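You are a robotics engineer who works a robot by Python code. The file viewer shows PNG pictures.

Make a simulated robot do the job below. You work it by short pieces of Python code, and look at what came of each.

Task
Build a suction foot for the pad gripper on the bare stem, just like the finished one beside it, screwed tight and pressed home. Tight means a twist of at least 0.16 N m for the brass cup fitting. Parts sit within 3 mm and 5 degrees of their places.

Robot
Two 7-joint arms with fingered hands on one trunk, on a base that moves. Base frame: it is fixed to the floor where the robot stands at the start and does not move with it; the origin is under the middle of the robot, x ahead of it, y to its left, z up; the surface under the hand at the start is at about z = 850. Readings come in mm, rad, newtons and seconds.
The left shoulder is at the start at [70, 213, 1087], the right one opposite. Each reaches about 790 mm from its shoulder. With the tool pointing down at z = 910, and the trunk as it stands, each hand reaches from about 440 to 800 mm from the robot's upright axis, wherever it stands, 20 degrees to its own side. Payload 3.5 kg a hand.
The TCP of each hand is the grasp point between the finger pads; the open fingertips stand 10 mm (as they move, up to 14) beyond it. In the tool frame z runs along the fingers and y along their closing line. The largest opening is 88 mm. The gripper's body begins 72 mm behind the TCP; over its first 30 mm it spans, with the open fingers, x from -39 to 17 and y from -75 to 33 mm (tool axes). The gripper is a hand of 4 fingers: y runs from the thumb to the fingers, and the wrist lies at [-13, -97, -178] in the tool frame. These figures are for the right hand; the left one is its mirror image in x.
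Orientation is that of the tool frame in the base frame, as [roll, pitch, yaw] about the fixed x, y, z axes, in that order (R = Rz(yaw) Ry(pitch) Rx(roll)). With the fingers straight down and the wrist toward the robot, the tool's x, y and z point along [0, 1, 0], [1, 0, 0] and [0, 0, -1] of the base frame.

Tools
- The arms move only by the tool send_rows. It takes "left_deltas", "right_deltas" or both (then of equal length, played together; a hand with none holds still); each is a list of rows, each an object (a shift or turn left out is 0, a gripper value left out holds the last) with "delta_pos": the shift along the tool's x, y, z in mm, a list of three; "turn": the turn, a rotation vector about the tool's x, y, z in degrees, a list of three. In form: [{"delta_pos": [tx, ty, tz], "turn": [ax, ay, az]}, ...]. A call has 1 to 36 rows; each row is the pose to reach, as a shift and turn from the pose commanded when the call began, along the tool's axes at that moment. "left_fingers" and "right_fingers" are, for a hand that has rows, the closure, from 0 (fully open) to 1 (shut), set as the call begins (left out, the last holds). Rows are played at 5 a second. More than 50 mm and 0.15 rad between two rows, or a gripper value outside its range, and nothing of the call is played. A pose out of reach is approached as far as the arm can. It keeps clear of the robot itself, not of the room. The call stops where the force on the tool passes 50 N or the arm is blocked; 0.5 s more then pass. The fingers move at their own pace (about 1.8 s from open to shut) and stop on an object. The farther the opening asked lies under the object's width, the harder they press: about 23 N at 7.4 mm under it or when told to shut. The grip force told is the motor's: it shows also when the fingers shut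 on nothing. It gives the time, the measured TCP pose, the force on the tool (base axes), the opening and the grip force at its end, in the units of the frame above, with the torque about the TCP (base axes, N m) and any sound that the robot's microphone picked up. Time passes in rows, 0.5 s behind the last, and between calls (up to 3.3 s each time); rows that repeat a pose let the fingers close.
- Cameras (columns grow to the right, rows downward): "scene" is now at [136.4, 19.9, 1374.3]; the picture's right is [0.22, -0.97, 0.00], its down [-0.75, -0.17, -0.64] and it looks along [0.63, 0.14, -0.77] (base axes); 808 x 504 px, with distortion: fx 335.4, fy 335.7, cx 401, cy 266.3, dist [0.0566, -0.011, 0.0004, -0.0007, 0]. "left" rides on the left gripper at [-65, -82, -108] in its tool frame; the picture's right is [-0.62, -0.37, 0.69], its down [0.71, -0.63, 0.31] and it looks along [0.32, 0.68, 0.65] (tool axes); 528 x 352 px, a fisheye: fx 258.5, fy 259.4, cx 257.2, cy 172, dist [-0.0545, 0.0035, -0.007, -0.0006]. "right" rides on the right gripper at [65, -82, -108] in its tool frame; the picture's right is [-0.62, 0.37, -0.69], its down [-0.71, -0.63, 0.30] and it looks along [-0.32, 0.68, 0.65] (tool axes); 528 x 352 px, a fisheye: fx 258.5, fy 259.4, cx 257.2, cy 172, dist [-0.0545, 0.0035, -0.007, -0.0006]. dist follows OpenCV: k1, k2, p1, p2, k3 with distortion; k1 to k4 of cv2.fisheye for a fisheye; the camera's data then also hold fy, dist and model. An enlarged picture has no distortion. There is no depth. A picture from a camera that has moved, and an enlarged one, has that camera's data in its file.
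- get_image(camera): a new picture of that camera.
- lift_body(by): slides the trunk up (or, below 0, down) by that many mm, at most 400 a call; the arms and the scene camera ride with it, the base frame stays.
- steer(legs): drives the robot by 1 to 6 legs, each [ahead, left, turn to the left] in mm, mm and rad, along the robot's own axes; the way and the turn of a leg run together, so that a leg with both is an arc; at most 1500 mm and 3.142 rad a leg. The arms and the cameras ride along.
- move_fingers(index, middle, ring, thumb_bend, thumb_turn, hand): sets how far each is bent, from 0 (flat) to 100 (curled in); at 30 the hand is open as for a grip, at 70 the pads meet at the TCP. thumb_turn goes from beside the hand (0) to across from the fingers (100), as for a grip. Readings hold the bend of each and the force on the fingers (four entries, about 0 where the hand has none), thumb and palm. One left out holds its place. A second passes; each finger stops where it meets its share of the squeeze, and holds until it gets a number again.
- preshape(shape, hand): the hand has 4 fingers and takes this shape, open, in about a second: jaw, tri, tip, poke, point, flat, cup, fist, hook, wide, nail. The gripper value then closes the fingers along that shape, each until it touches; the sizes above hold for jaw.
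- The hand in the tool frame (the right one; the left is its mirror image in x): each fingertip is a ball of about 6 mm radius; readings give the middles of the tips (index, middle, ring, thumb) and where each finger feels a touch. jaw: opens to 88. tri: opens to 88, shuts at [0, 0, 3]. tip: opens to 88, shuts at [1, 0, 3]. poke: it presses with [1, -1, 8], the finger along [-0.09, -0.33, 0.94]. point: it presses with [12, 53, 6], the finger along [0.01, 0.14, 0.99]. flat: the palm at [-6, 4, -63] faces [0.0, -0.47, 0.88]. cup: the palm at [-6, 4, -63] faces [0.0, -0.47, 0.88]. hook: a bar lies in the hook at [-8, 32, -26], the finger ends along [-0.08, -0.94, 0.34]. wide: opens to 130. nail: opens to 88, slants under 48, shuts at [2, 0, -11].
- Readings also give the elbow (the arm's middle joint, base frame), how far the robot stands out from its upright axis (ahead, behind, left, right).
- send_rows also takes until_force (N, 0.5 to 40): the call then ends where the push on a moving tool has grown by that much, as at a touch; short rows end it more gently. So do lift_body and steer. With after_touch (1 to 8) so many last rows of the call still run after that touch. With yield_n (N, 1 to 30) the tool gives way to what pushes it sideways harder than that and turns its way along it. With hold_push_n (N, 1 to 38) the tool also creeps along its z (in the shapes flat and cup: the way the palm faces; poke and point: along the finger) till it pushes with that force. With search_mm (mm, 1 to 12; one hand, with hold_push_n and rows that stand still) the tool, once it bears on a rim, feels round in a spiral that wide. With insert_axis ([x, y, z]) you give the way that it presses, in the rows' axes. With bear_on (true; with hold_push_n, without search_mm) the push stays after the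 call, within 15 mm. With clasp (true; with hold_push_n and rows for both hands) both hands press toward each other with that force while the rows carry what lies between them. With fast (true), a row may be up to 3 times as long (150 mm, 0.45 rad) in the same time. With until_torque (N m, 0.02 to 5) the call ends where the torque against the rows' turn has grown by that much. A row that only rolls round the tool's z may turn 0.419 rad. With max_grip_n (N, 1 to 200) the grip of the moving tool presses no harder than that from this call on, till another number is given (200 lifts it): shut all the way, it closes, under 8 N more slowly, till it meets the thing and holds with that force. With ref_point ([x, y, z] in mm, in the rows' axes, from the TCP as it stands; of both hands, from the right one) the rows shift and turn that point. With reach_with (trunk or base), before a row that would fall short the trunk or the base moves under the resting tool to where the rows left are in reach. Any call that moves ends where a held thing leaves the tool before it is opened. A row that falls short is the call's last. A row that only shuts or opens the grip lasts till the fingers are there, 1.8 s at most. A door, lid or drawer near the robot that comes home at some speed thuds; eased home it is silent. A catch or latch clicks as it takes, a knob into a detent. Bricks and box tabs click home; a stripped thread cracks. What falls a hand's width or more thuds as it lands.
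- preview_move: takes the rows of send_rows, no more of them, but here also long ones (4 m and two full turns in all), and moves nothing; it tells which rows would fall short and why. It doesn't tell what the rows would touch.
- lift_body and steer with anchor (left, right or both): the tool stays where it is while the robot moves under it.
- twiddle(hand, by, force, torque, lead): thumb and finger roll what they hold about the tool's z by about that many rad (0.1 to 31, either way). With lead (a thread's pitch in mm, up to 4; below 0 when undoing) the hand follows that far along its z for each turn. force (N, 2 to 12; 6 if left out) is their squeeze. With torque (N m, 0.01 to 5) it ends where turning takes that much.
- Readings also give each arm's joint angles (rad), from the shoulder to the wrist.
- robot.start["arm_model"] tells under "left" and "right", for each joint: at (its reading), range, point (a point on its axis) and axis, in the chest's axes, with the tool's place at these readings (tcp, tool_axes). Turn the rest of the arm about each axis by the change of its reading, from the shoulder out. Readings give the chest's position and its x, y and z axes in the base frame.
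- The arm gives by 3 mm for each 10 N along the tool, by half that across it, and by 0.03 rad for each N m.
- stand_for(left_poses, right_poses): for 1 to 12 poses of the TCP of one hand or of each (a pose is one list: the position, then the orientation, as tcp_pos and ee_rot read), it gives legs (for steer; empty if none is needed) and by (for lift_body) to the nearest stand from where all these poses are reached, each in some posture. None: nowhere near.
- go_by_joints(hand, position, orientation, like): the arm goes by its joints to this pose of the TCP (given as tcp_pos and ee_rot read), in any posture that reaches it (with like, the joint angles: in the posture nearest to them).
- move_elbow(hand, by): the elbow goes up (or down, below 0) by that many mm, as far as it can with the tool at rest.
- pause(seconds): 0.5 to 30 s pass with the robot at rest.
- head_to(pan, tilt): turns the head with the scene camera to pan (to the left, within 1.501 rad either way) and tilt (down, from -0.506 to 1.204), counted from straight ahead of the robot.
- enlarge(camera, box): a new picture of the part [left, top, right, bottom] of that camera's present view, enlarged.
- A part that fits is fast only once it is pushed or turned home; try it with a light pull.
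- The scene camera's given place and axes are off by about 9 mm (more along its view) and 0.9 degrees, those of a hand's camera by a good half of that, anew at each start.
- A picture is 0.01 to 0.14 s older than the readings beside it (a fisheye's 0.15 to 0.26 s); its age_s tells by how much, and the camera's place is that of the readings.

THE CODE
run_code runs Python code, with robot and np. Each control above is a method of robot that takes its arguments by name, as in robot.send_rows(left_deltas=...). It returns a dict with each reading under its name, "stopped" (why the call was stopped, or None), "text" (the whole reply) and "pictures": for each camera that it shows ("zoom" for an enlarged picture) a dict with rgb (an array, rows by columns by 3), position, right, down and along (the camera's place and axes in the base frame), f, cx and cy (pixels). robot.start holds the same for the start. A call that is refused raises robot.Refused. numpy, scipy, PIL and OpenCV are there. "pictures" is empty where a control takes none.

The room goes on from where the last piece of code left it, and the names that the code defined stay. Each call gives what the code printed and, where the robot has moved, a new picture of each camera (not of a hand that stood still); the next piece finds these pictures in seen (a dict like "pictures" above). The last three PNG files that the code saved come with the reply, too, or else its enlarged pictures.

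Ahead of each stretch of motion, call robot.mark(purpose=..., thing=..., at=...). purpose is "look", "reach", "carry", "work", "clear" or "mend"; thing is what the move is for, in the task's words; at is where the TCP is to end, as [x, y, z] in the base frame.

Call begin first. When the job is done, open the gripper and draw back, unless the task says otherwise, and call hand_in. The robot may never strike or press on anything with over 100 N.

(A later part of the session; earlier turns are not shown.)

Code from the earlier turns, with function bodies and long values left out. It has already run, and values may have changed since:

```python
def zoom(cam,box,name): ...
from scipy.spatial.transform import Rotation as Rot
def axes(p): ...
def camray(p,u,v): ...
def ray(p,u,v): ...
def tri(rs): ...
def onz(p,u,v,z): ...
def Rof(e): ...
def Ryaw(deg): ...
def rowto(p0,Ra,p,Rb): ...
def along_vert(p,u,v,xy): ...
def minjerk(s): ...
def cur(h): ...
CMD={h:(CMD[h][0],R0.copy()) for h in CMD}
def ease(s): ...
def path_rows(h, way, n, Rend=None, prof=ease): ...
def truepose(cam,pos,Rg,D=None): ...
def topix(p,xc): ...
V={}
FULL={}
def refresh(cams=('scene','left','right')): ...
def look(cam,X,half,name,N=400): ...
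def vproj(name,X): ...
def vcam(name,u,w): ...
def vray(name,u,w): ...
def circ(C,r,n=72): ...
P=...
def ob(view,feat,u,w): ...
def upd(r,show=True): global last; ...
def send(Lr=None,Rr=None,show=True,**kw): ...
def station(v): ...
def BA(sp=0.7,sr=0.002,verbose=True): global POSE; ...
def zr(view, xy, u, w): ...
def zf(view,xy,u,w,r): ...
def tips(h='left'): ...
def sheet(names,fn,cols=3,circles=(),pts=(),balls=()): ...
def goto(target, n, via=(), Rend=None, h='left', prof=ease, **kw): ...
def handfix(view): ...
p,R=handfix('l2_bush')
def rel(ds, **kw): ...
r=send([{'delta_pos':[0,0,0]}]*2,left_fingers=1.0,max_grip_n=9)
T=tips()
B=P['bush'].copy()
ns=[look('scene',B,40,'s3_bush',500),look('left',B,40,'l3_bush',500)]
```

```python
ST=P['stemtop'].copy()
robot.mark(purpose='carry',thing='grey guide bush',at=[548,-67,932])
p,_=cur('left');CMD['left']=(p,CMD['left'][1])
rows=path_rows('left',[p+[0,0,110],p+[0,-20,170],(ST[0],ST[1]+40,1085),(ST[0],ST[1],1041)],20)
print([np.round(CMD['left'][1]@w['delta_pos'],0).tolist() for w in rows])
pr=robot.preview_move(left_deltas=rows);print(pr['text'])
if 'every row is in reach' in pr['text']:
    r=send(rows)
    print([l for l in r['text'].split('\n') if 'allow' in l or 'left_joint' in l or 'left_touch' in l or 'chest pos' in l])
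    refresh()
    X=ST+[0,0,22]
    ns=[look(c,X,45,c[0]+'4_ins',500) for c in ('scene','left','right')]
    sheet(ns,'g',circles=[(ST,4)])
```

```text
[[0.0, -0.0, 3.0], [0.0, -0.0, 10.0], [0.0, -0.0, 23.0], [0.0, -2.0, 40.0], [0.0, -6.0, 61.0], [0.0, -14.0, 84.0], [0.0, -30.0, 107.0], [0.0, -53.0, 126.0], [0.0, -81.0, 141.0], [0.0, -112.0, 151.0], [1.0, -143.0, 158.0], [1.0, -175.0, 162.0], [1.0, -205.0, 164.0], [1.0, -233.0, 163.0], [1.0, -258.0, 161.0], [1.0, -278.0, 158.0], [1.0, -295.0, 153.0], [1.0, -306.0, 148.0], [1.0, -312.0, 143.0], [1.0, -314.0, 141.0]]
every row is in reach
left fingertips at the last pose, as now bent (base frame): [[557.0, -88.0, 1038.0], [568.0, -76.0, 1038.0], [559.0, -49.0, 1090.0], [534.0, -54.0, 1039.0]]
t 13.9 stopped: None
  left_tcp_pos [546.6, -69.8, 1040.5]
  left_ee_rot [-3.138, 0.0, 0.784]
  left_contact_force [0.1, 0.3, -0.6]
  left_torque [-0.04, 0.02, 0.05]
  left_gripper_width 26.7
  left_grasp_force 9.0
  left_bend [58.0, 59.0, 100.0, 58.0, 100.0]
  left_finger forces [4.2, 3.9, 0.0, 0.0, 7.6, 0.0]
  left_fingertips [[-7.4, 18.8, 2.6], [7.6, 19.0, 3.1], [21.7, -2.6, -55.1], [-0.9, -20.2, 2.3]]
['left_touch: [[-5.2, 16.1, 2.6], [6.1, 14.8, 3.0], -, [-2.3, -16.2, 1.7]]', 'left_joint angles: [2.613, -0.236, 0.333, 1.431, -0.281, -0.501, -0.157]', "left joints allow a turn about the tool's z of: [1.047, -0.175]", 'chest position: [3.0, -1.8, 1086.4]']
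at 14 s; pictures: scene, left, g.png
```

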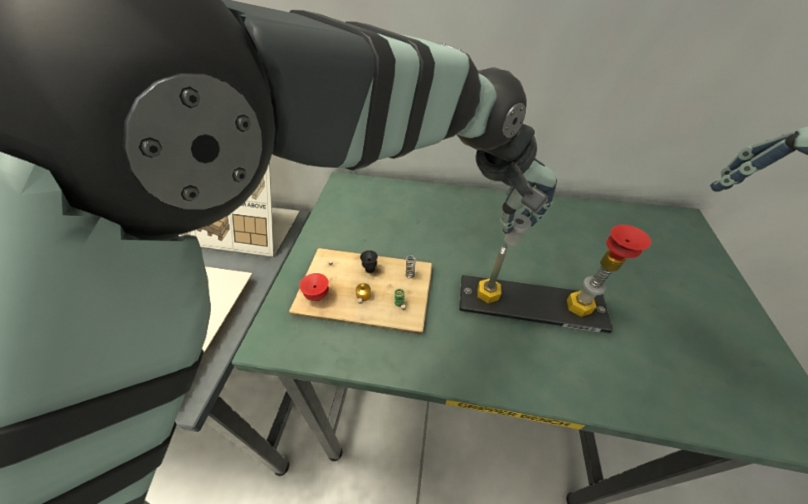

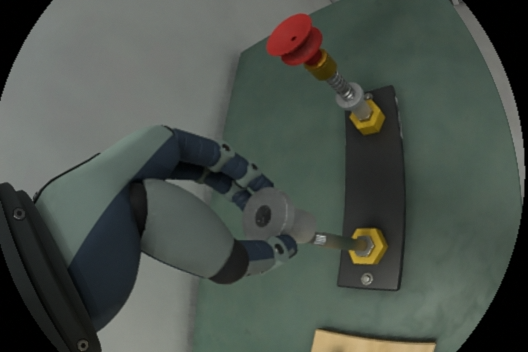

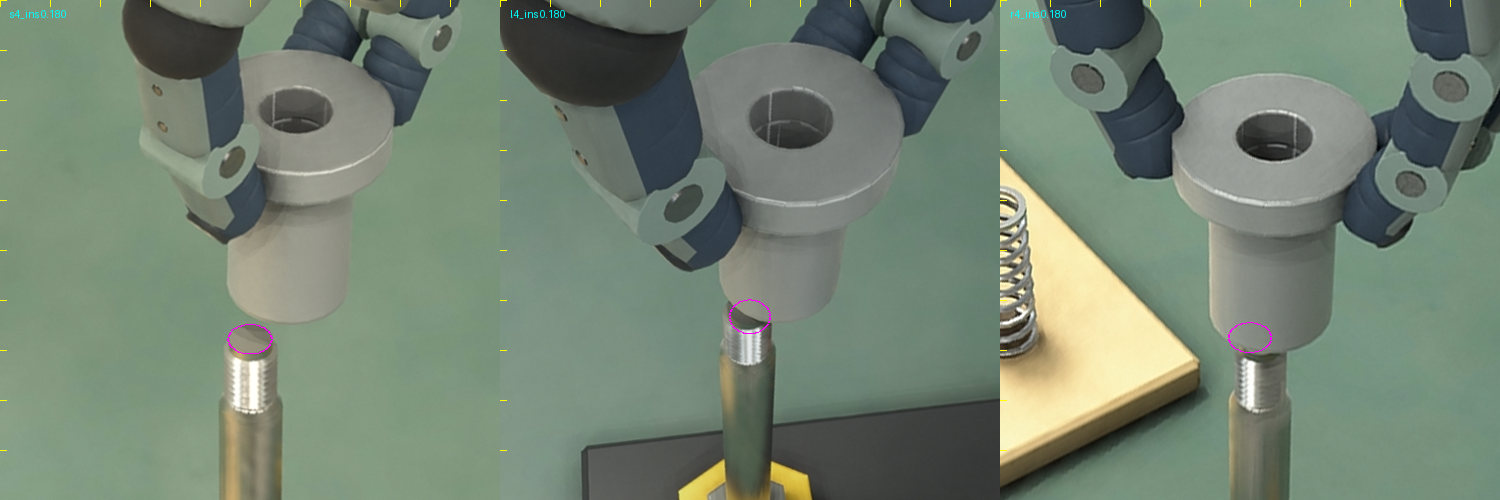

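```python
def lat(view,u,w,xy):
    N=V[view]['N'];o,d=vray(view,u%N,w%N);h=d[:2]/np.linalg.norm(d[:2]);n=np.array([h[1],-h[0]])
    t=(np.array(xy[:2])-o[:2])@d[:2]/(d[:2]@d[:2]);X=o+t*d
    return n,float(n@(X[:2]-np.array(xy[:2]))),X[2]
def offset(items,xy):
    # items: (view,(u,w) of part's axis,(u,w) of stem's axis) -> part minus stem in x,y
    A=[];b=[]
    for v,a,s in items:
        n,la,_=lat(v,*a,xy);_,ls,_=lat(v,*s,xy);A.append(n);b.append(la-ls)
    A=np.array(A);b=np.array(b);x=np.linalg.lstsq(A,b,rcond=None)[0]
    print('normals',A.round(2).tolist(),'lat',b,'-> offset',x,'res',A@x-b);return x
top=offset([('s4_ins',(296,109),(251,430)),('l4_ins',(791,118),(748.5,380)),('r4_ins',(1274,136),(1260,430))],ST)
bot=offset([('s4_ins',(287,290),(251,430)),('l4_ins',(779,280),(748.5,380)),('r4_ins',(1271.5,310),(1260,430))],ST)
print(tri([vray('s4_ins',296,109),vray('l4_ins',291,118),vray('r4_ins',274,136)]))
ns=[look('left',P['mhole'],20,'l4_mhole'),look('left',P['screw'],20,'l4_screw'),look('left',P['mscrew'],20,'l4_mscrew'),look('right',P['mhole'],20,'r4_mhole'),look('right',P['screw'],20,'r4_screw'),look('right',P['spring'],20,'r4_spring')]
sheet(ns,'g')
print(r['text'])
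```

```text
normals [[-0.21, -0.98], [-0.12, -0.99], [0.84, -0.54]] lat [7.76 6.53 2.13] -> offset [-1.95 -6.94] res [-0.57  0.59 -0.06]
normals [[-0.21, -0.98], [-0.11, -0.99], [0.84, -0.54]] lat [6.54 5.76 2.01] -> offset [-1.47 -6.01] res [-0.36  0.38 -0.04]
(array([ 549.06,  -74.17, 1043.25]), [0.9, 1.2, 0.4])
t: 13.9
left_tcp_pos: [546.6, -69.8, 1040.5]
left_ee_rot: [-3.138, 0.0, 0.784]
left_contact_force: [0.1, 0.3, -0.6]
left_torque: [-0.04, 0.02, 0.05]
left_gripper_width: 26.7
left_grasp_force: 9.0
left_shape: tri
left_bend: [58.0, 59.0, 100.0, 58.0, 100.0]
left_finger forces: [4.2, 3.9, 0.0, 0.0, 7.6, 0.0]
left_fingertips: [[-7.4, 18.8, 2.6], [7.6, 19.0, 3.1], [21.7, -2.6, -55.1], [-0.9, -20.2, 2.3]]
left_touch: [[-5.2, 16.1, 2.6], [6.1, 14.8, 3.0], -, [-2.3, -16.2, 1.7]]
left_joint angles: [2.613, -0.236, 0.333, 1.431, -0.281, -0.501, -0.157]
left_elbow: [236.2, 133.4, 1317.3]
right_tcp_pos: [514.1, -297.1, 1135.2]
right_ee_rot: [-3.141, 0.0, 2.179]
right_contact_force: [0.5, -0.1, -0.1]
right_torque: [-0.03, -0.02, 0.03]
right_gripper_width: 87.8
right_grasp_force: 0.0
right_shape: jaw
right_bend: [30.0, 30.0, 30.0, 30.0, 97.0]
right_finger forces: [0.0, 0.1, 0.0, 0.0, 0.0, 0.0]
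right_fingertips: [[4.8, 48.5, 1.8], [-9.3, 49.7, 2.7], [-22.3, 50.1, -0.2], [-0.3, -50.5, 0.8]]
right_joint angles: [2.786, 0.763, 0.651, 1.473, 0.922, -0.775, -1.33]
right_elbow: [171.2, -404.2, 1290.8]
left joints allow a turn about the tool's z of: [1.047, -0.175]
trunk travel left (down, up): [-650.0, 190.0]
robot x, y, heading: [-3.0, -2.1, 0.001]
stands out: [594.0, 265.0, 275.0, 482.0]
chest position: [3.0, -1.8, 1086.4]
chest axes: [[1.0, 0.0, -0.003], [0.0, 1.0, 0.0018], [0.003, -0.0018, 1.0]]
head pan, tilt: [0.225, 0.869]
at 14 s; pictures: g.png
```

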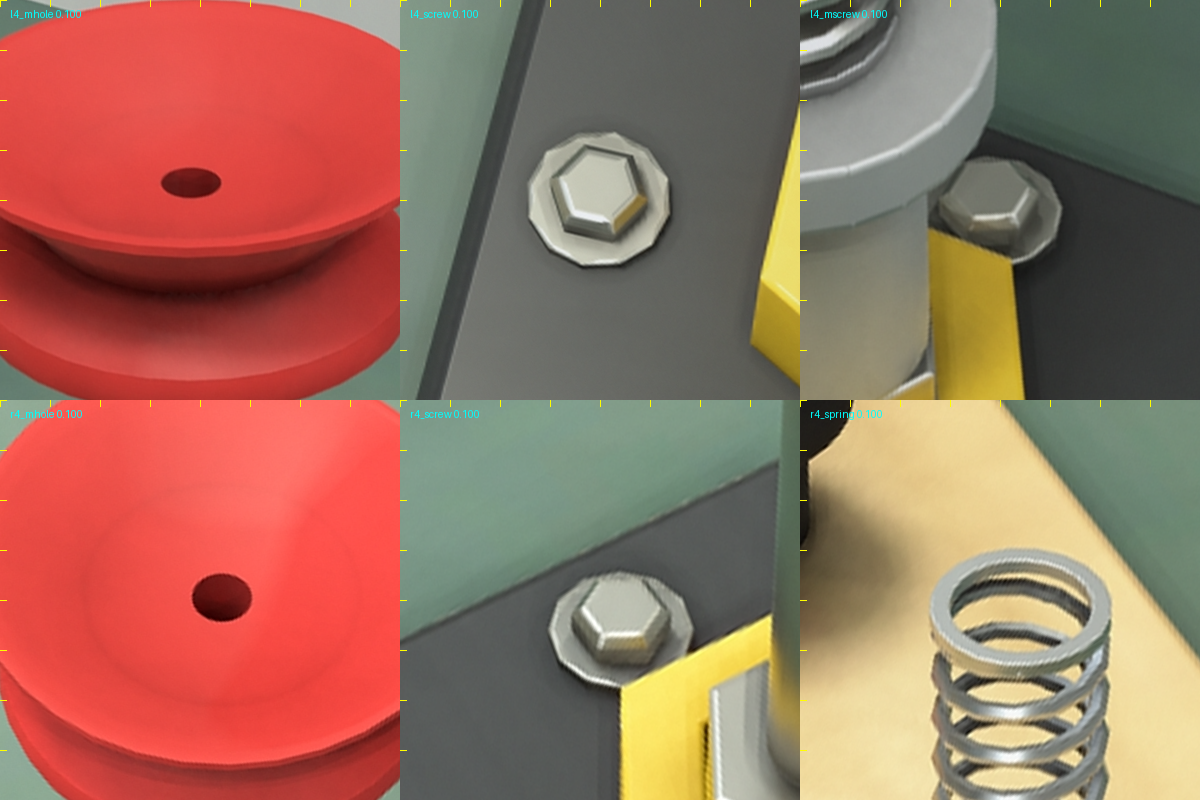

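```python
g=robot.get_image(camera='left');print(g.keys());print(g['text'])
refresh()
for c in FULL: print(c,FULL[c]['position'],FULL[c]['age_s'])
X=ST+[0,-3,20]
ns=[look(c,X,40,c[0]+'5_ins',500) for c in ('scene','left','right')]
sheet(ns,'g',circles=[(ST,4)])
```

```text
dict_keys(['stopped', 'text', 'taken', 'pictures'])
taken
scene [ 137.4   16.6 1373.8] 0.081
left [ 443.4  -59.6 1150.6] 0.207
right [ 411.  -292.2 1241.5] 0.18
at 14 s; pictures: g.png
```

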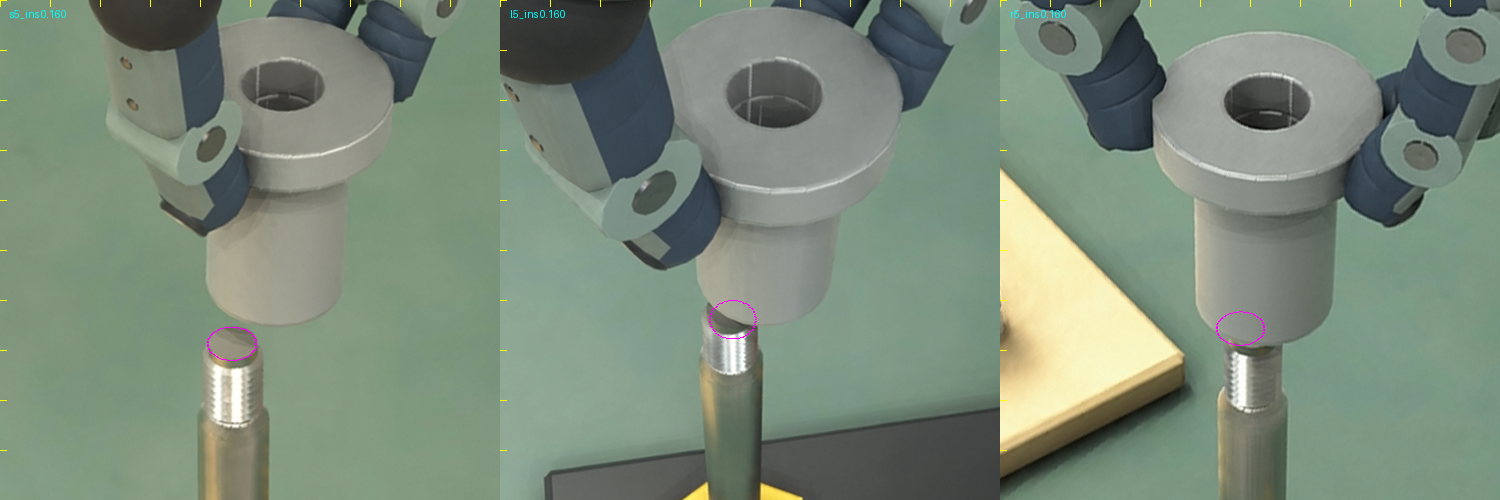

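```python
d=np.array([1.5,6.3,-5.0])
r=rel([d*0.6,d,d,d])
refresh()
X=ST+[0,0,18]
ns=[look(c,X,40,c[0]+'6_ins',500) for c in ('scene','left','right')]
sheet(ns,'g',circles=[(ST,4)])
print(r['chest position'],r['chest axes'])
```

```text
t 15.0 stopped: None
  left_tcp_pos [549.2, -62.5, 1036.2]
  left_ee_rot [-3.14, 0.0, 0.784]
  left_contact_force [-1.2, 0.5, -0.4]
  left_torque [0.02, 0.02, -0.01]
  left_gripper_width 27.4
  left_grasp_force 9.1
  left_bend [58.0, 59.0, 100.0, 57.0, 100.0]
  left_finger forces [3.7, 3.8, 0.0, 0.1, 7.1, 0.0]
  left_fingertips [[-7.4, 18.8, 2.6], [7.6, 19.0, 3.1], [21.7, -2.6, -55.1], [0.4, -19.8, 1.5]]
[3.1, -1.6, 1086.4] [[1.0, 0.0, -0.003], [0.0, 1.0, 0.0016], [0.003, -0.0016, 1.0]]
at 15 s; pictures: scene, left, g.png
```

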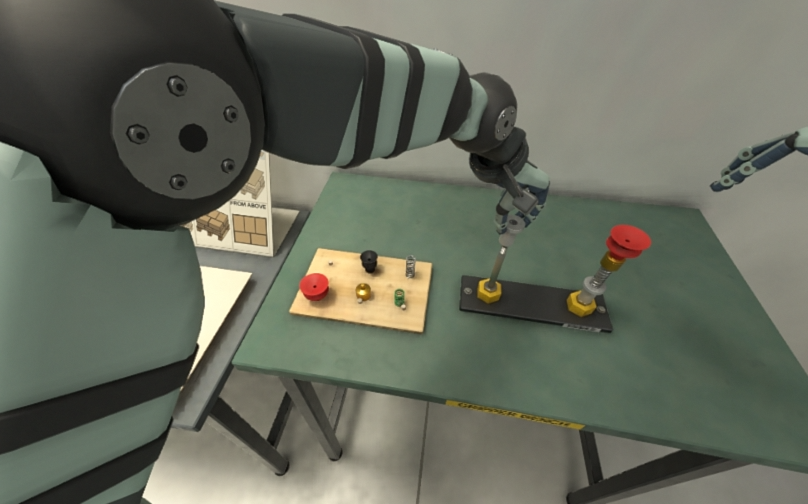

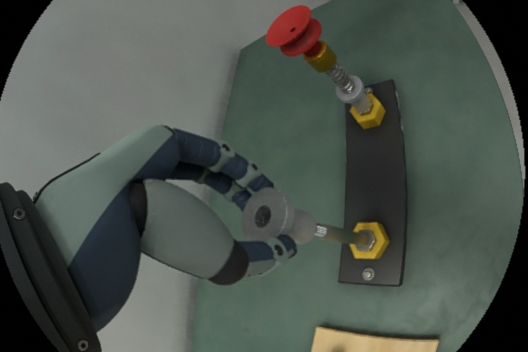

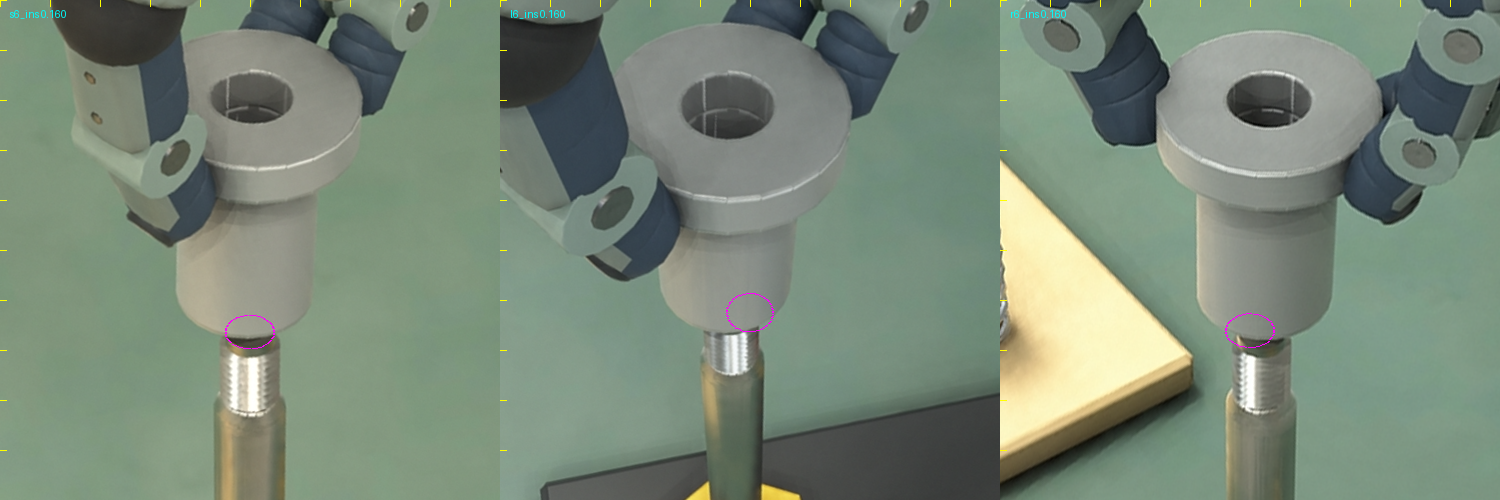

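```python
top=offset([('s6_ins',(252,97),(250,430)),('l6_ins',(727,105),(733,390)),('r6_ins',(1269,99),(1261,430))],ST)
bot=offset([('s6_ins',(243.5,295),(250,430)),('l6_ins',(724.5,280),(733,390)),('r6_ins',(1265,295),(1261,430))],ST)
print('top z',lat('s6_ins',252,97,ST)[2],'thread end',zf('s6_ins',ST,250,414,5))
p,_=cur('left');print('TCP',p)
pr=robot.preview_move(left_deltas=[{'delta_pos':[0,0,z]} for z in (20,40,60,80,100,110)]);print(pr['text'])
```

```text
normals [[-0.19, -0.98], [-0.12, -0.99], [0.85, -0.53]] lat [0.3  0.15 0.95] -> offset [ 0.88 -0.37] res [-0.11  0.11 -0.01]
normals [[-0.19, -0.98], [-0.11, -0.99], [0.85, -0.53]] lat [-1.06 -0.96  0.54] -> offset [1.17 0.84] res [ 0.01 -0.01  0.  ]
top z 1039.4478350976083 thread end 976.3
TCP [ 549.2  -62.5 1036.2]
every row is in reach
left fingertips at the last pose, as now bent (base frame): [[559.0, -80.0, 923.0], [569.0, -69.0, 923.0], [563.0, -45.0, 981.0], [536.0, -47.0, 924.0]]
at 15 s; pictures: scene
```

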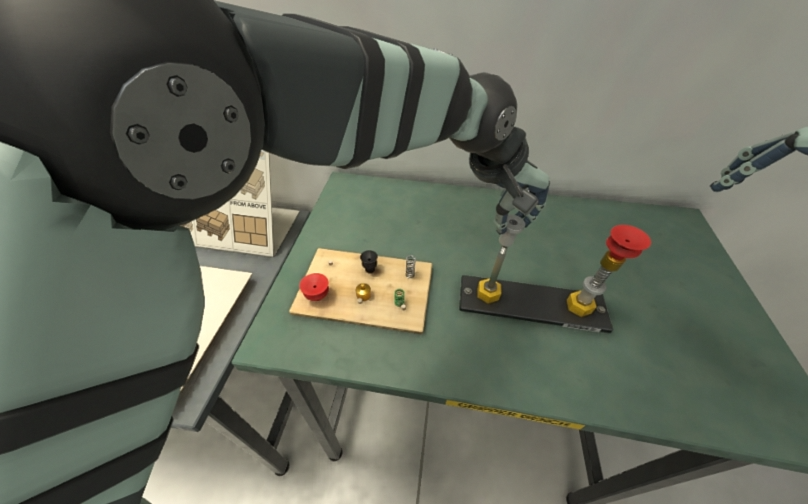

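```python
zs=[3,8,13,18,23,28,36,46,56,66,76,86,96,104]
ds=[np.array([-1.1,-0.6+0.5*min(1,max(0,(z-25)/30)),-z]) for z in zs]
r=rel(ds,until_force=4)
print([l for l in r['text'].split('\n') if 'left_touch' in l])
refresh()
X=np.array([ST[0],ST[1],cur('left')[0][2]+10])
ns=[look(c,X,65,c[0]+'7_ins',500) for c in ('scene','left','right')]
sheet(ns,'g')
```

```text
t 19.8 stopped: None
  left_tcp_pos [549.6, -61.5, 931.1]
  left_ee_rot [-3.14, 0.0, 0.784]
  left_contact_force [1.0, -0.4, -1.5]
  left_torque [-0.01, -0.02, 0.01]
  left_gripper_width 27.4
  left_grasp_force 9.0
  left_bend [58.0, 59.0, 100.0, 57.0, 100.0]
  left_finger forces [4.0, 3.8, 0.0, 0.0, 7.1, 0.0]
  left_fingertips [[-7.4, 18.8, 2.6], [7.6, 19.0, 3.1], [21.7, -2.6, -55.1], [0.4, -19.8, 1.5]]
['left_touch: [[-5.6, 15.7, 2.9], [6.3, 14.8, 3.1], -, [-1.0, -15.7, 1.8]]']
at 20 s; pictures: scene, left, g.png
```

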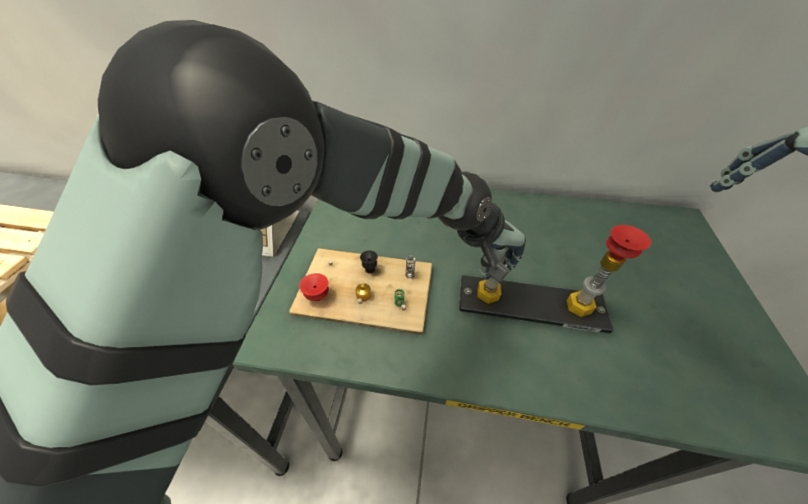

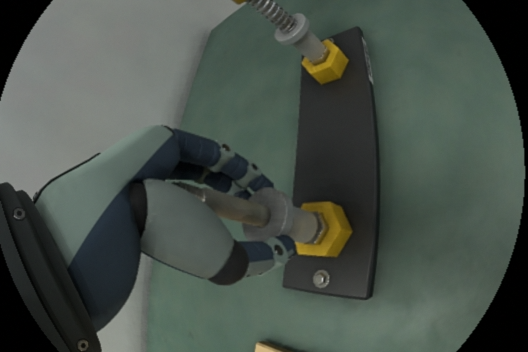

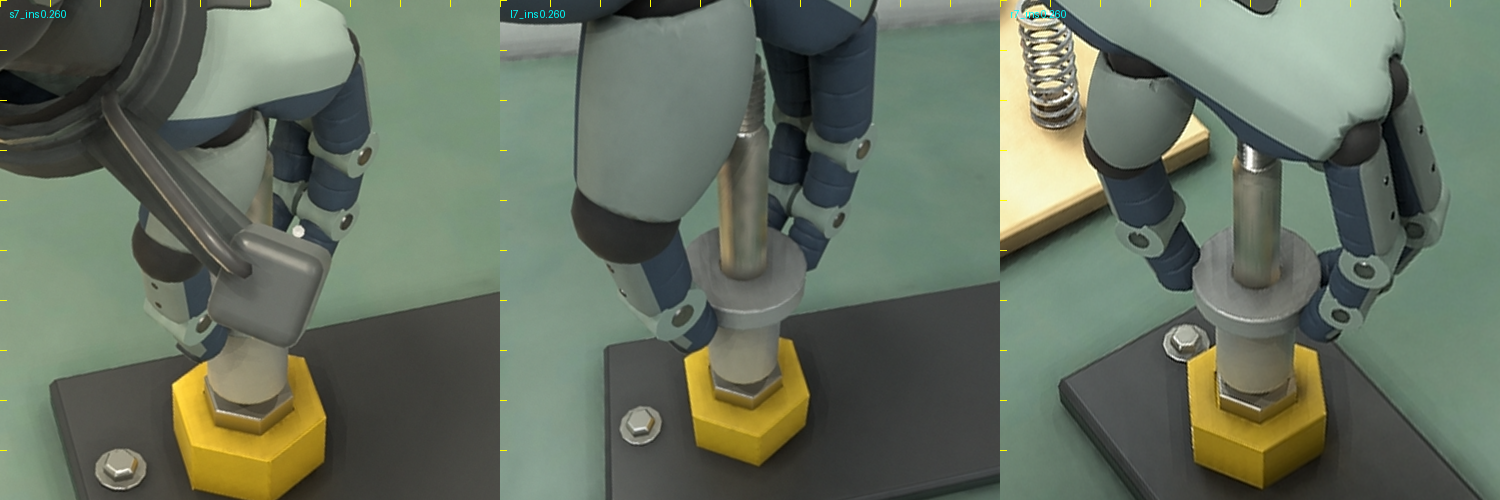

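```python
r=rel([(0,0,-z) for z in (2.5,4.5,6.5)],until_force=3)
robot.mark(purpose='clear',thing='grey guide bush',at=[549,-62,1010])
r=send([{'delta_pos':[0,0,0]}],left_fingers=0.47)
refresh(('right','left'))
ns=[look(c,(ST[0],ST[1],915),45,c[0]+'8_ins',500) for c in ('left','right')]
sheet(ns,'g0')
Sg=P['spring'].copy()
robot.mark(purpose='reach',thing='silver spring',at=[558,87,903])
p,_=cur('left');CMD['left']=(p,CMD['left'][1])
tg=np.array([Sg[0]-0.5,Sg[1]+1.8,903.0])
rows=path_rows('left',[p+[0,0,90],p+[0,0,170],(tg[0],tg[1],1070),(tg[0],tg[1],1000),tg],18)
rows+= [rows[-1]]
print([np.round(p+CMD['left'][1]@w['delta_pos'],0).tolist() for w in rows])
pr=robot.preview_move(left_deltas=rows);print(pr['text'])
```

```text
t 20.6 stopped: None
  left_tcp_pos [550.0, -61.6, 926.0]
  left_ee_rot [-3.14, 0.0, 0.784]
  left_contact_force [0.0, -0.8, 1.0]
  left_torque [-0.04, -0.01, 0.03]
  left_gripper_width 26.6
  left_grasp_force 9.5
  left_bend [59.0, 59.0, 100.0, 58.0, 100.0]
  left_finger forces [4.5, 3.3, 0.2, 0.0, 7.0, 0.0]
  left_fingertips [[-7.4, 18.8, 2.6], [8.1, 17.7, 3.2], [21.7, -2.6, -55.1], [1.0, -19.8, 1.5]]
t 22.1 stopped: None
  left_tcp_pos [550.1, -61.3, 925.7]
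  left_ee_rot [-3.14, 0.0, 0.784]
  left_contact_force [0.6, 0.3, 0.1]
  left_torque [-0.02, 0.0, 0.01]
  left_gripper_width 45.8
  left_grasp_force 0.0
  left_bend [49.0, 48.0, 96.0, 49.0, 100.0]
  left_finger forces [0.1, 0.0, 0.0, 0.0, 0.1, 0.0]
  left_fingertips [[-8.0, 29.0, 2.0], [7.6, 30.1, 3.3], [21.0, -5.6, -47.7], [0.3, -29.9, 2.5]]
[[550.0, -61.0, 928.0], [550.0, -61.0, 936.0], [550.0, -61.0, 949.0], [550.0, -60.0, 966.0], [550.0, -57.0, 987.0], [551.0, -50.0, 1011.0], [551.0, -35.0, 1034.0], [553.0, -10.0, 1048.0], [554.0, 20.0, 1048.0], [556.0, 47.0, 1035.0], [557.0, 67.0, 1013.0], [558.0, 78.0, 989.0], [558.0, 84.0, 965.0], [558.0, 87.0, 944.0], [558.0, 87.0, 926.0], [558.0, 87.0, 913.0], [558.0, 87.0, 906.0], [558.0, 87.0, 903.0], [558.0, 87.0, 903.0]]
every row is in reach
left fingertips at the last pose, as now bent (base frame): [[572.0, 61.0, 900.0], [584.0, 72.0, 899.0], [568.0, 106.0, 950.0], [536.0, 108.0, 901.0]]
at 22 s; pictures: scene, left, g0.png
```

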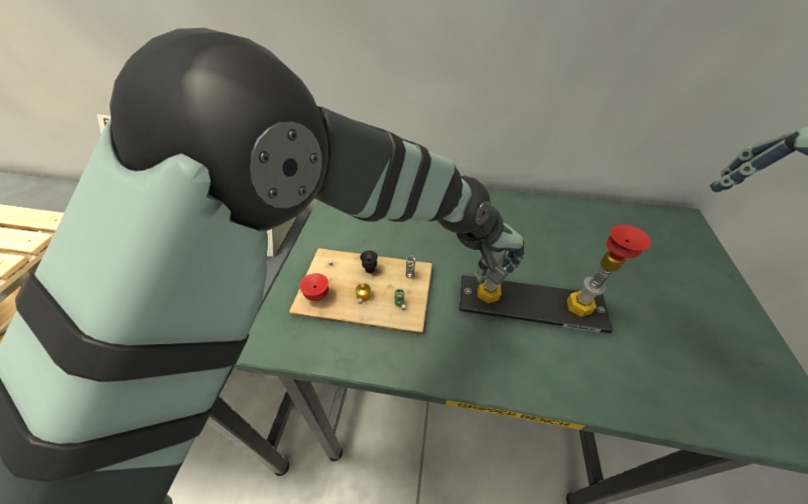

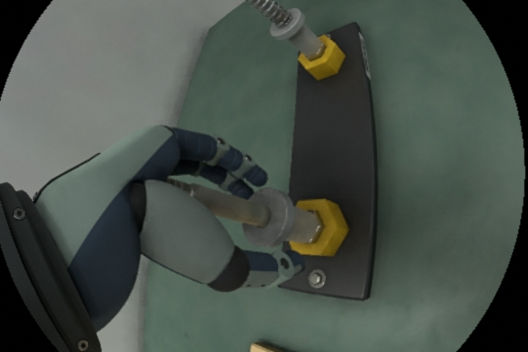

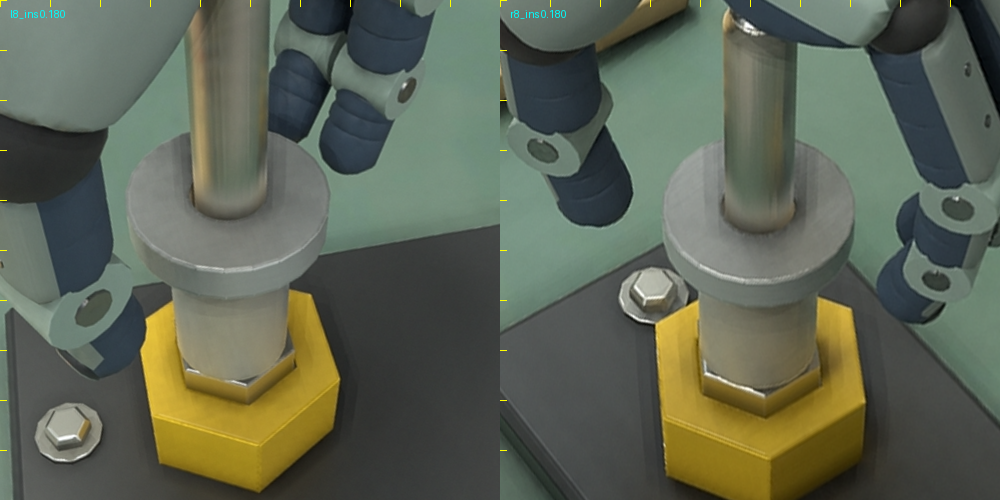

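```python
r=send(rows)
refresh(('scene','left'))
T=tips()
ns=[look('left',P['spring'],20,'l9_spring'),look('left',P['screw'],20,'l9_screw'),look('left',P['barb'],20,'l9_barb'),look('left',P['peg1'],20,'l9_peg1'),look('scene',P['spring']-[0,0,10],40,'s9_spring'),look('left',P['spring']-[0,0,10],40,'l9_w')]
sheet(ns,'g',balls=T[[0,1,3]])
```

```text
t 26.2 stopped: None
  left_tcp_pos [558.3, 86.8, 903.1]
  left_ee_rot [-3.14, 0.0, 0.784]
  left_contact_force [-0.8, 0.5, -0.4]
  left_torque [-0.03, 0.0, 0.01]
  left_gripper_width 46.5
  left_grasp_force 0.1
  left_bend [49.0, 48.0, 95.0, 49.0, 100.0]
  left_finger forces [0.0, 0.0, 0.0, 0.0, 0.0, 0.1]
  left_fingertips [[-8.0, 29.0, 2.0], [7.6, 30.1, 3.3], [20.8, -5.5, -46.5], [0.3, -29.9, 2.5]]
at 26 s; pictures: scene, left, g.png
```

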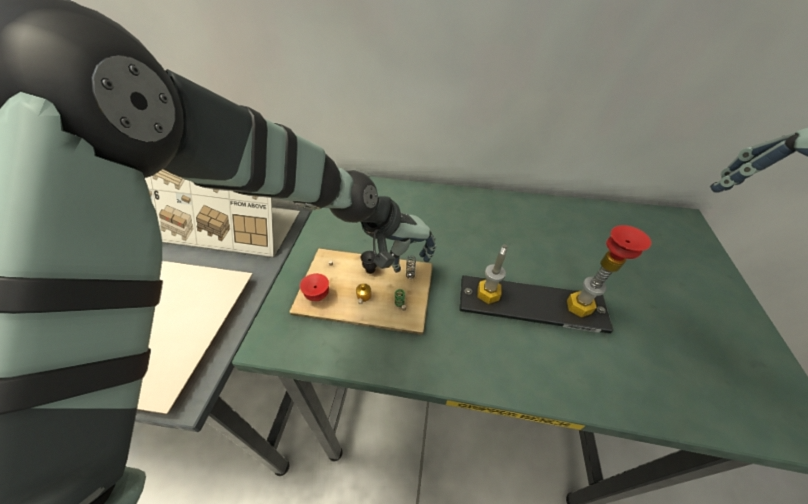

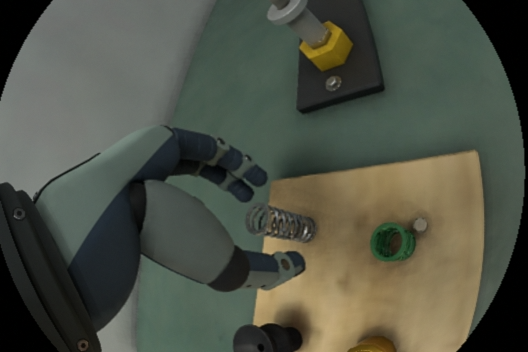

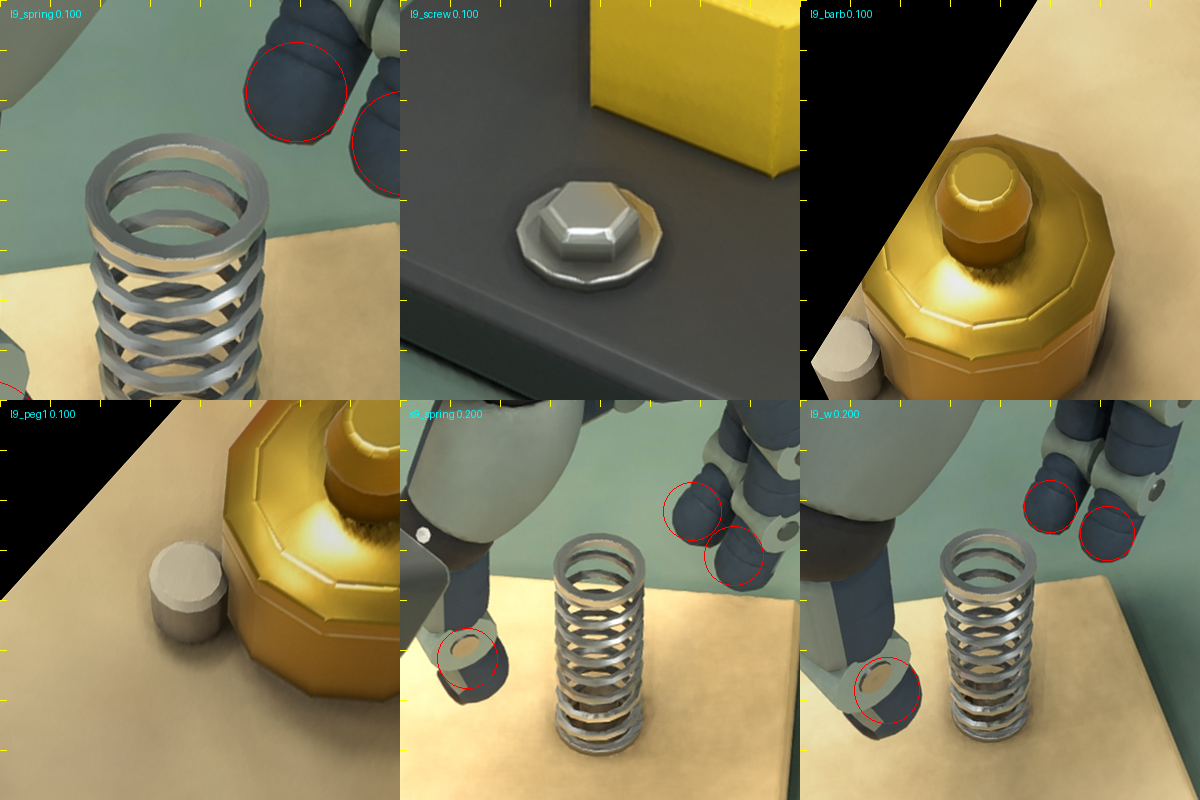

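```python
for a in [('l9_spring','spring',177,194),('l9_screw','screw',591,206),('l9_barb','barb',983,177),('l9_peg1','peg1',185.5,571.5),('s9_spring','spring',599,563),
          ('l4_mhole','mhole',191.3,182.5),('l4_screw','screw',598.5,183),('l4_mscrew','mscrew',987,187),('r4_mhole','mhole',222,597.5),('r4_screw','screw',621.5,604.5),('r4_spring','spring',1020.5,607.5)]: ob(*a)
BA(sp=1.1)
p,R=handfix('l9_spring');print('hand',p,'spring top in tool',R.T@(P['spring']-p))
```

```text
cost 37.58995750217377 n 110
scene [ 0.83  0.31 -0.83] [ 6.35 -2.95  4.84] +- [0.2  0.19 0.15] [2.19 2.2  2.37]
left [-0.3  -0.49  0.32] [ 0.56 -0.12  3.65] +- [0.15 0.15 0.13] [1.57 1.42 2.03]
right [-0.16  0.18  0.03] [ 0.09 -4.18  2.15] +- [0.15 0.18 0.14] [1.65 1.49 2.2 ]
barb [490.53 159.43 893.11] +- [1.47 1.31 2.33]
bush [547.98 246.6  901.68] +- [1.61 1.42 2.39]
mhole [ 560.23 -227.63 1028.11] +- [1.52 1.4  2.22]
mscrew [ 562.32 -264.45  866.2 ] +- [1.65 1.52 2.33]
peg1 [472.95 160.72 869.67] +- [1.48 1.32 2.35]
redhole [467.72 241.12 891.41] +- [1.53 1.38 2.37]
screw [546.68 -29.32 866.19] +- [1.45 1.32 2.32]
spring [559.07  85.74 909.12] +- [1.47 1.31 2.32]
stemtop [549.33 -66.58 990.2 ] +- [1.39 1.3  2.21]
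left [ 333.5  311.8 1272.7] [ 0.1   0.02 -0.02] [-0.27  0.97  0.04]
left [ 435.3  251.  1092.7] [0.04 0.   0.06] [-0.09  0.69 -0.43]
left [ 442.6  259.  1011.4] [-0.03 -0.03 -0.01] [-0.41 -0.43  1.48]
left [ 443.4  -59.6 1150.6] [ 0.03  0.04 -0.02] [-0.55  0.36 -0.68]
left [ 453.3   98.9 1011.2] [-0.07 -0.02  0.01] [ 0.64 -1.59 -0.63]
right [ 394.9    6.6 1238.9] [-0.04 -0.02 -0.02] [0.83 0.09 0.34]
right [ 411.  -292.2 1241.5] [0.01 0.04 0.04] [-0.44  0.99  0.17]
right [ 411.7 -290.5 1241.8] [ 0.   -0.01 -0.04] [ 0.01 -0.75 -0.33]
scene [ 136.4   19.9 1374.3] [-0.   -0.02  0.01] [ 0.09 -0.18  0.16]
scene [ 137.5   17.8 1374.6] [-0.01  0.02 -0.  ] [-0.12 -0.06 -0.12]
scene [ 137.6   18.3 1374.2] [-0.01 -0.02  0.01] [ 0.2  -0.04 -0.06]
scene [ 137.8   18.4 1374.2] [-0.   -0.01 -0.01] [ 0.11 -0.04  0.07]
worst [('s0_barb', 'barb', np.float64(0.28)), ('r0_barb', 'barb', np.float64(0.24)), ('r1_screw', 'screw', np.float64(0.19)), ('l0_barb', 'peg1', np.float64(0.17))]
hand [558.98  85.09 902.52] spring top in tool [ 0.52 -0.4  -6.59]
at 26 s; pictures: none, as the robot has not moved
```

```python
r=send([{'delta_pos':[0,0,0]}]*2,left_fingers=1.0,max_grip_n=8)
print([l for l in r['text'].split('\n') if 'left_touch' in l])
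refresh(('scene','left','right'))
ns=[look(c,P['spring']-[0,0,18],40,c[0]+'10_spring',500) for c in ('scene','left','right')]
sheet(ns,'g',circles=[(P['spring'],9),(P['spring']-[0,0,47.5],9)])
```

```text
t 28.3 stopped: None
  left_tcp_pos [558.5, 86.8, 903.1]
  left_ee_rot [-3.14, 0.0, 0.784]
  left_contact_force [0.2, 0.4, 0.8]
  left_torque [0.01, -0.01, -0.01]
  left_gripper_width 11.4
  left_grasp_force 5.6
  left_bend [64.0, 69.0, 97.0, 64.0, 100.0]
  left_finger forces [2.2, 2.6, 0.1, 0.0, 4.7, 0.0]
  left_fingertips [[-6.8, 11.9, 2.1], [8.3, 8.3, 3.0], [20.0, -6.2, -49.1], [-0.8, -13.0, 2.1]]
['left_touch: [[-7.5, 8.1, 3.0], [5.3, 3.4, 2.6], -, [-1.0, -7.4, 1.7]]']
at 28 s; pictures: scene, left, g.png
```

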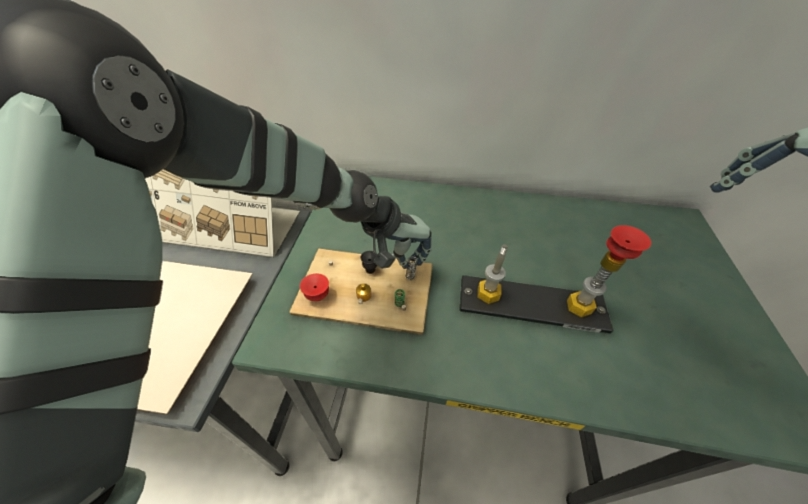

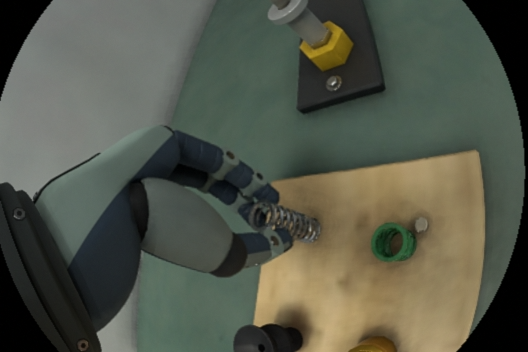

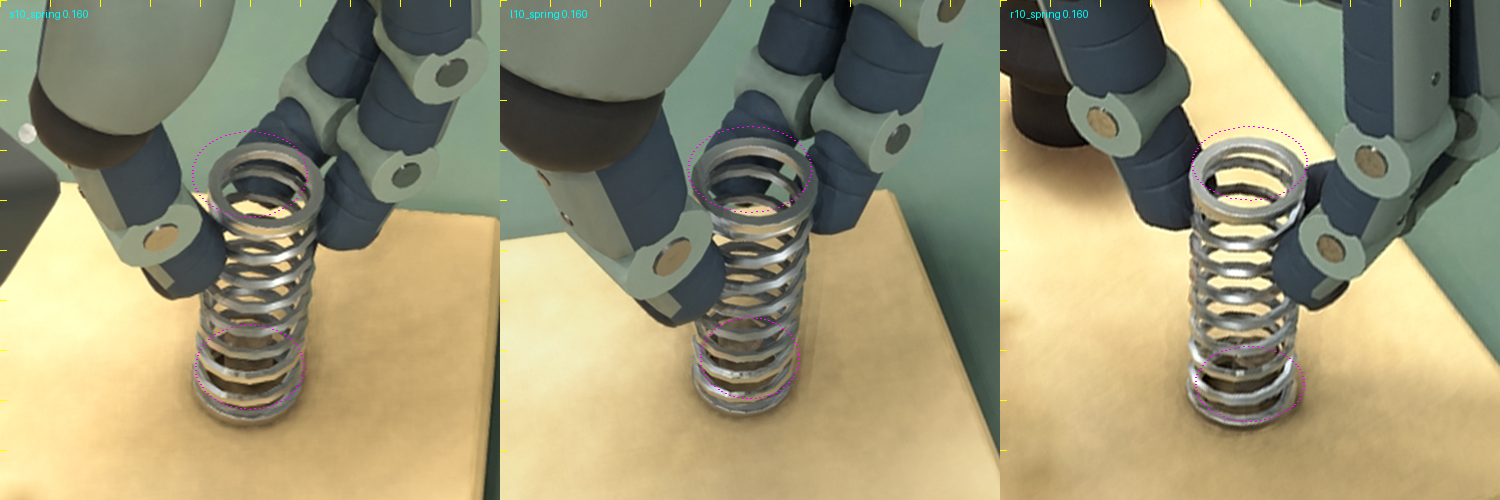

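```python
ST=P['stemtop'].copy()
robot.mark(purpose='carry',thing='silver spring',at=[549,-62,970])
p,_=cur('left');CMD['left']=(p,CMD['left'][1])
tg=p+np.array([-8.0,-149.5,0]);tg[2]=1040
rows=path_rows('left',[p+[0,0,100],p+[0,-10,170],(tg[0],tg[1]+20,1085),tg],16)
rows+=[rows[-1]]
print([np.round(p+CMD['left'][1]@w['delta_pos'],0).tolist() for w in rows])
pr=robot.preview_move(left_deltas=rows);print(pr['text'])
if 'every row is in reach' in pr['text']:
    r=send(rows)
    print([l for l in r['text'].split('\n') if 'allow' in l or 'left_joint' in l or 'left_touch' in l or 'chest pos' in l])
    refresh()
    X=ST+[0,0,20]
    ns=[look(c,X,40,c[0]+'11_ins',500) for c in ('scene','left','right')]
    sheet(ns,'g')
```

```text
[[558.0, 87.0, 906.0], [558.0, 87.0, 913.0], [558.0, 87.0, 926.0], [558.0, 86.0, 943.0], [558.0, 84.0, 963.0], [558.0, 79.0, 987.0], [558.0, 70.0, 1010.0], [557.0, 56.0, 1033.0], [556.0, 36.0, 1050.0], [554.0, 12.0, 1060.0], [553.0, -11.0, 1064.0], [552.0, -31.0, 1062.0], [551.0, -47.0, 1056.0], [551.0, -57.0, 1049.0], [551.0, -62.0, 1042.0], [550.0, -63.0, 1040.0], [550.0, -63.0, 1040.0]]
every row is in reach
left fingertips at the last pose, as now bent (base frame): [[553.0, -76.0, 1037.0], [560.0, -62.0, 1037.0], [560.0, -43.0, 1089.0], [540.0, -53.0, 1038.0]]
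t 31.9 stopped: None
  left_tcp_pos [548.9, -63.9, 1039.5]
  left_ee_rot [-3.138, 0.0, 0.784]
  left_contact_force [0.2, 0.2, -0.1]
  left_torque [0.03, -0.02, 0.0]
  left_gripper_width 9.5
  left_grasp_force 7.9
  left_bend [64.0, 70.0, 100.0, 65.0, 100.0]
  left_finger forces [4.5, 3.1, 0.1, 0.0, 6.0, 0.0]
  left_fingertips [[-8.1, 12.1, 3.2], [8.0, 5.0, 3.1], [21.4, -3.2, -55.0], [-0.6, -11.7, 1.5]]
['left_touch: [[-7.6, 8.5, 2.9], [4.0, 4.7, 2.9], -, [-1.2, -7.6, 2.0]]', 'left_joint angles: [2.588, -0.171, 0.417, 1.445, -0.159, -0.508, -0.25]', "left joints allow a turn about the tool's z of: [1.047, -0.349]", 'chest position: [2.5, -1.4, 1088.0]']
at 32 s; pictures: scene, left, g.png
```

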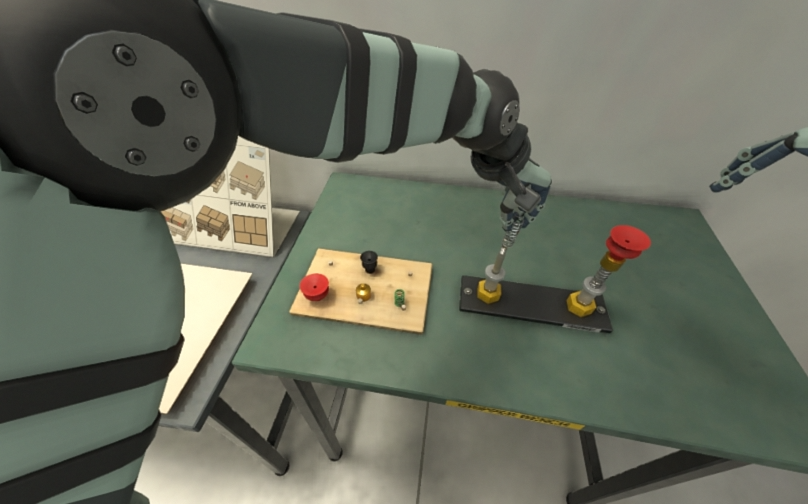

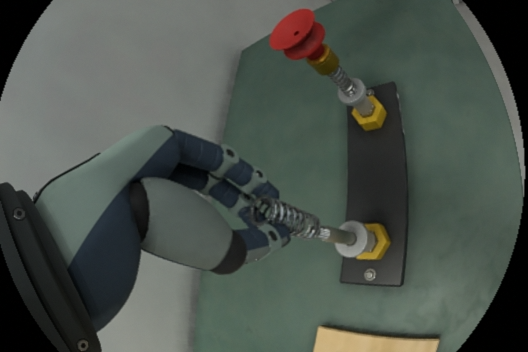

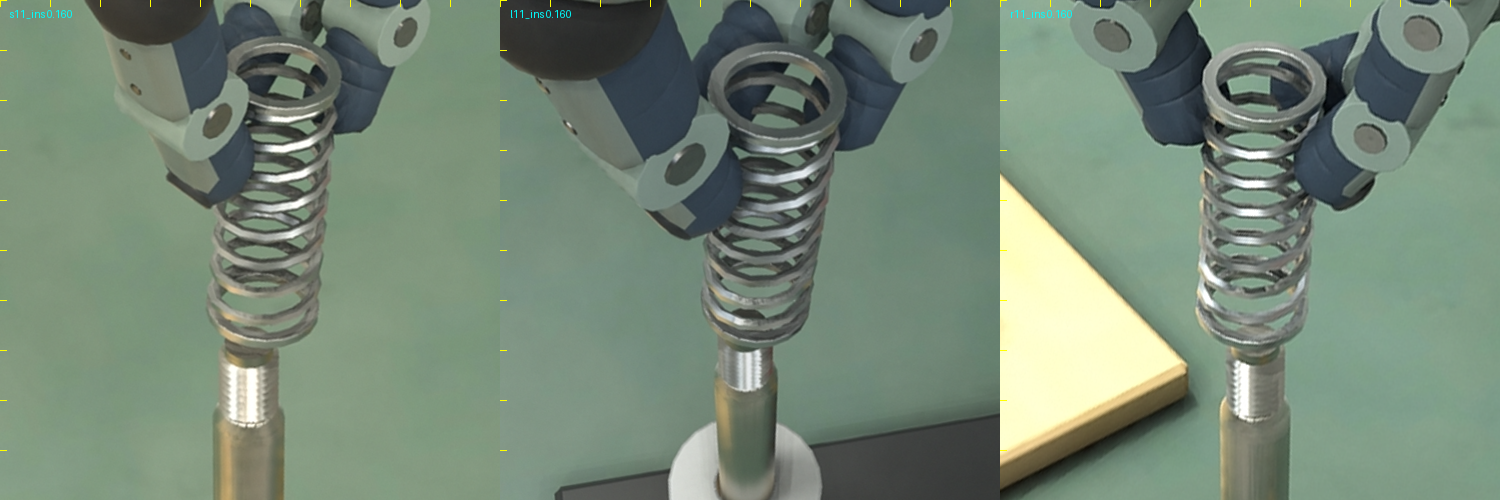

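```python
top=offset([('s11_ins',(284,75),(248.5,440)),('l11_ins',(777,90),(746.5,420)),('r11_ins',(1264.5,80),(1255,440))],ST)
bot=offset([('s11_ins',(262,312),(248.5,440)),('l11_ins',(756,305),(746.5,420)),('r11_ins',(1251.5,312),(1255,440))],ST)
print('top z',lat('s11_ins',284,75,ST[:2]+top)[2],'bottom z',zf('s11_ins',ST[:2]+bot,261,349,9),'thread end',zf('s11_ins',ST,249,427,5))
ax=np.r_[top-bot,47.];ax/=np.linalg.norm(ax);print('axis',ax,np.degrees(np.arccos(ax[2])))
```

```text
normals [[-0.2, -0.98], [-0.15, -0.99], [0.85, -0.53]] lat [5.45 4.28 1.29] -> offset [-1.46 -4.69] res [-0.56  0.58 -0.03]
normals [[-0.2, -0.98], [-0.13, -0.99], [0.85, -0.53]] lat [ 2.2   1.73 -0.63] -> offset [-1.8 -1.7] res [-0.18  0.19 -0.01]
top z 1046.2093459472367 bottom z 998.2 thread end 975.5
axis [ 0.01 -0.06  1.  ] 3.66310512378644
at 32 s; pictures: none, as the robot has not moved
```

```python
def relr(steps,**kw):
    # steps: (base-frame shift, base-frame rotvec)
    R=CMD['left'][1]
    return send([{'delta_pos':[float(x) for x in R.T@np.array(d,float)],'turn':[float(x) for x in np.degrees(R.T@np.array(w,float))]} for d,w in steps],**kw)
w=np.array([-0.058,-0.006,0]);sh=np.array([1.5,4.1,0])
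steps=[(sh*0.6+[0,0,-1],w*0.6),(sh+[0,0,-3],w)]+[(sh+[0,0,-z],w) for z in (6,10,15,20,25,32,42,52,62,67,70,73)]
r=relr(steps,until_force=3)
print([l for l in r['text'].split('\n') if 'left_touch' in l])
refresh()
X=np.array([ST[0],ST[1],960])
ns=[look(c,X,50,c[0]+'12_ins',500) for c in ('scene','left','right')]
sheet(ns,'g')
```

```text
t 36.2 stopped: stopped in row 14 (left hand): the force on the tool changed by as much as was asked; the commanded pose now lies on the row's line, as far along as the tool got
  left_tcp_pos [549.9, -58.9, 968.2]
  left_ee_rot [3.101, 0.036, 0.783]
  left_contact_force [0.7, 0.7, 1.2]
  left_torque [0.03, 0.03, 0.0]
  left_gripper_width 9.0
  left_grasp_force 8.0
  left_bend [65.0, 71.0, 100.0, 65.0, 100.0]
  left_finger forces [5.7, 2.9, 0.0, 0.0, 6.2, 0.1]
  left_fingertips [[-7.2, 11.9, 2.4], [7.7, 4.3, 1.5], [21.4, -3.2, -55.0], [0.0, -12.0, 2.8]]
['left_touch: [[-7.0, 8.0, 2.7], [4.1, 4.2, 3.4], -, [-1.1, -8.0, 3.4]]']
at 36 s; pictures: scene, left, g.png
```

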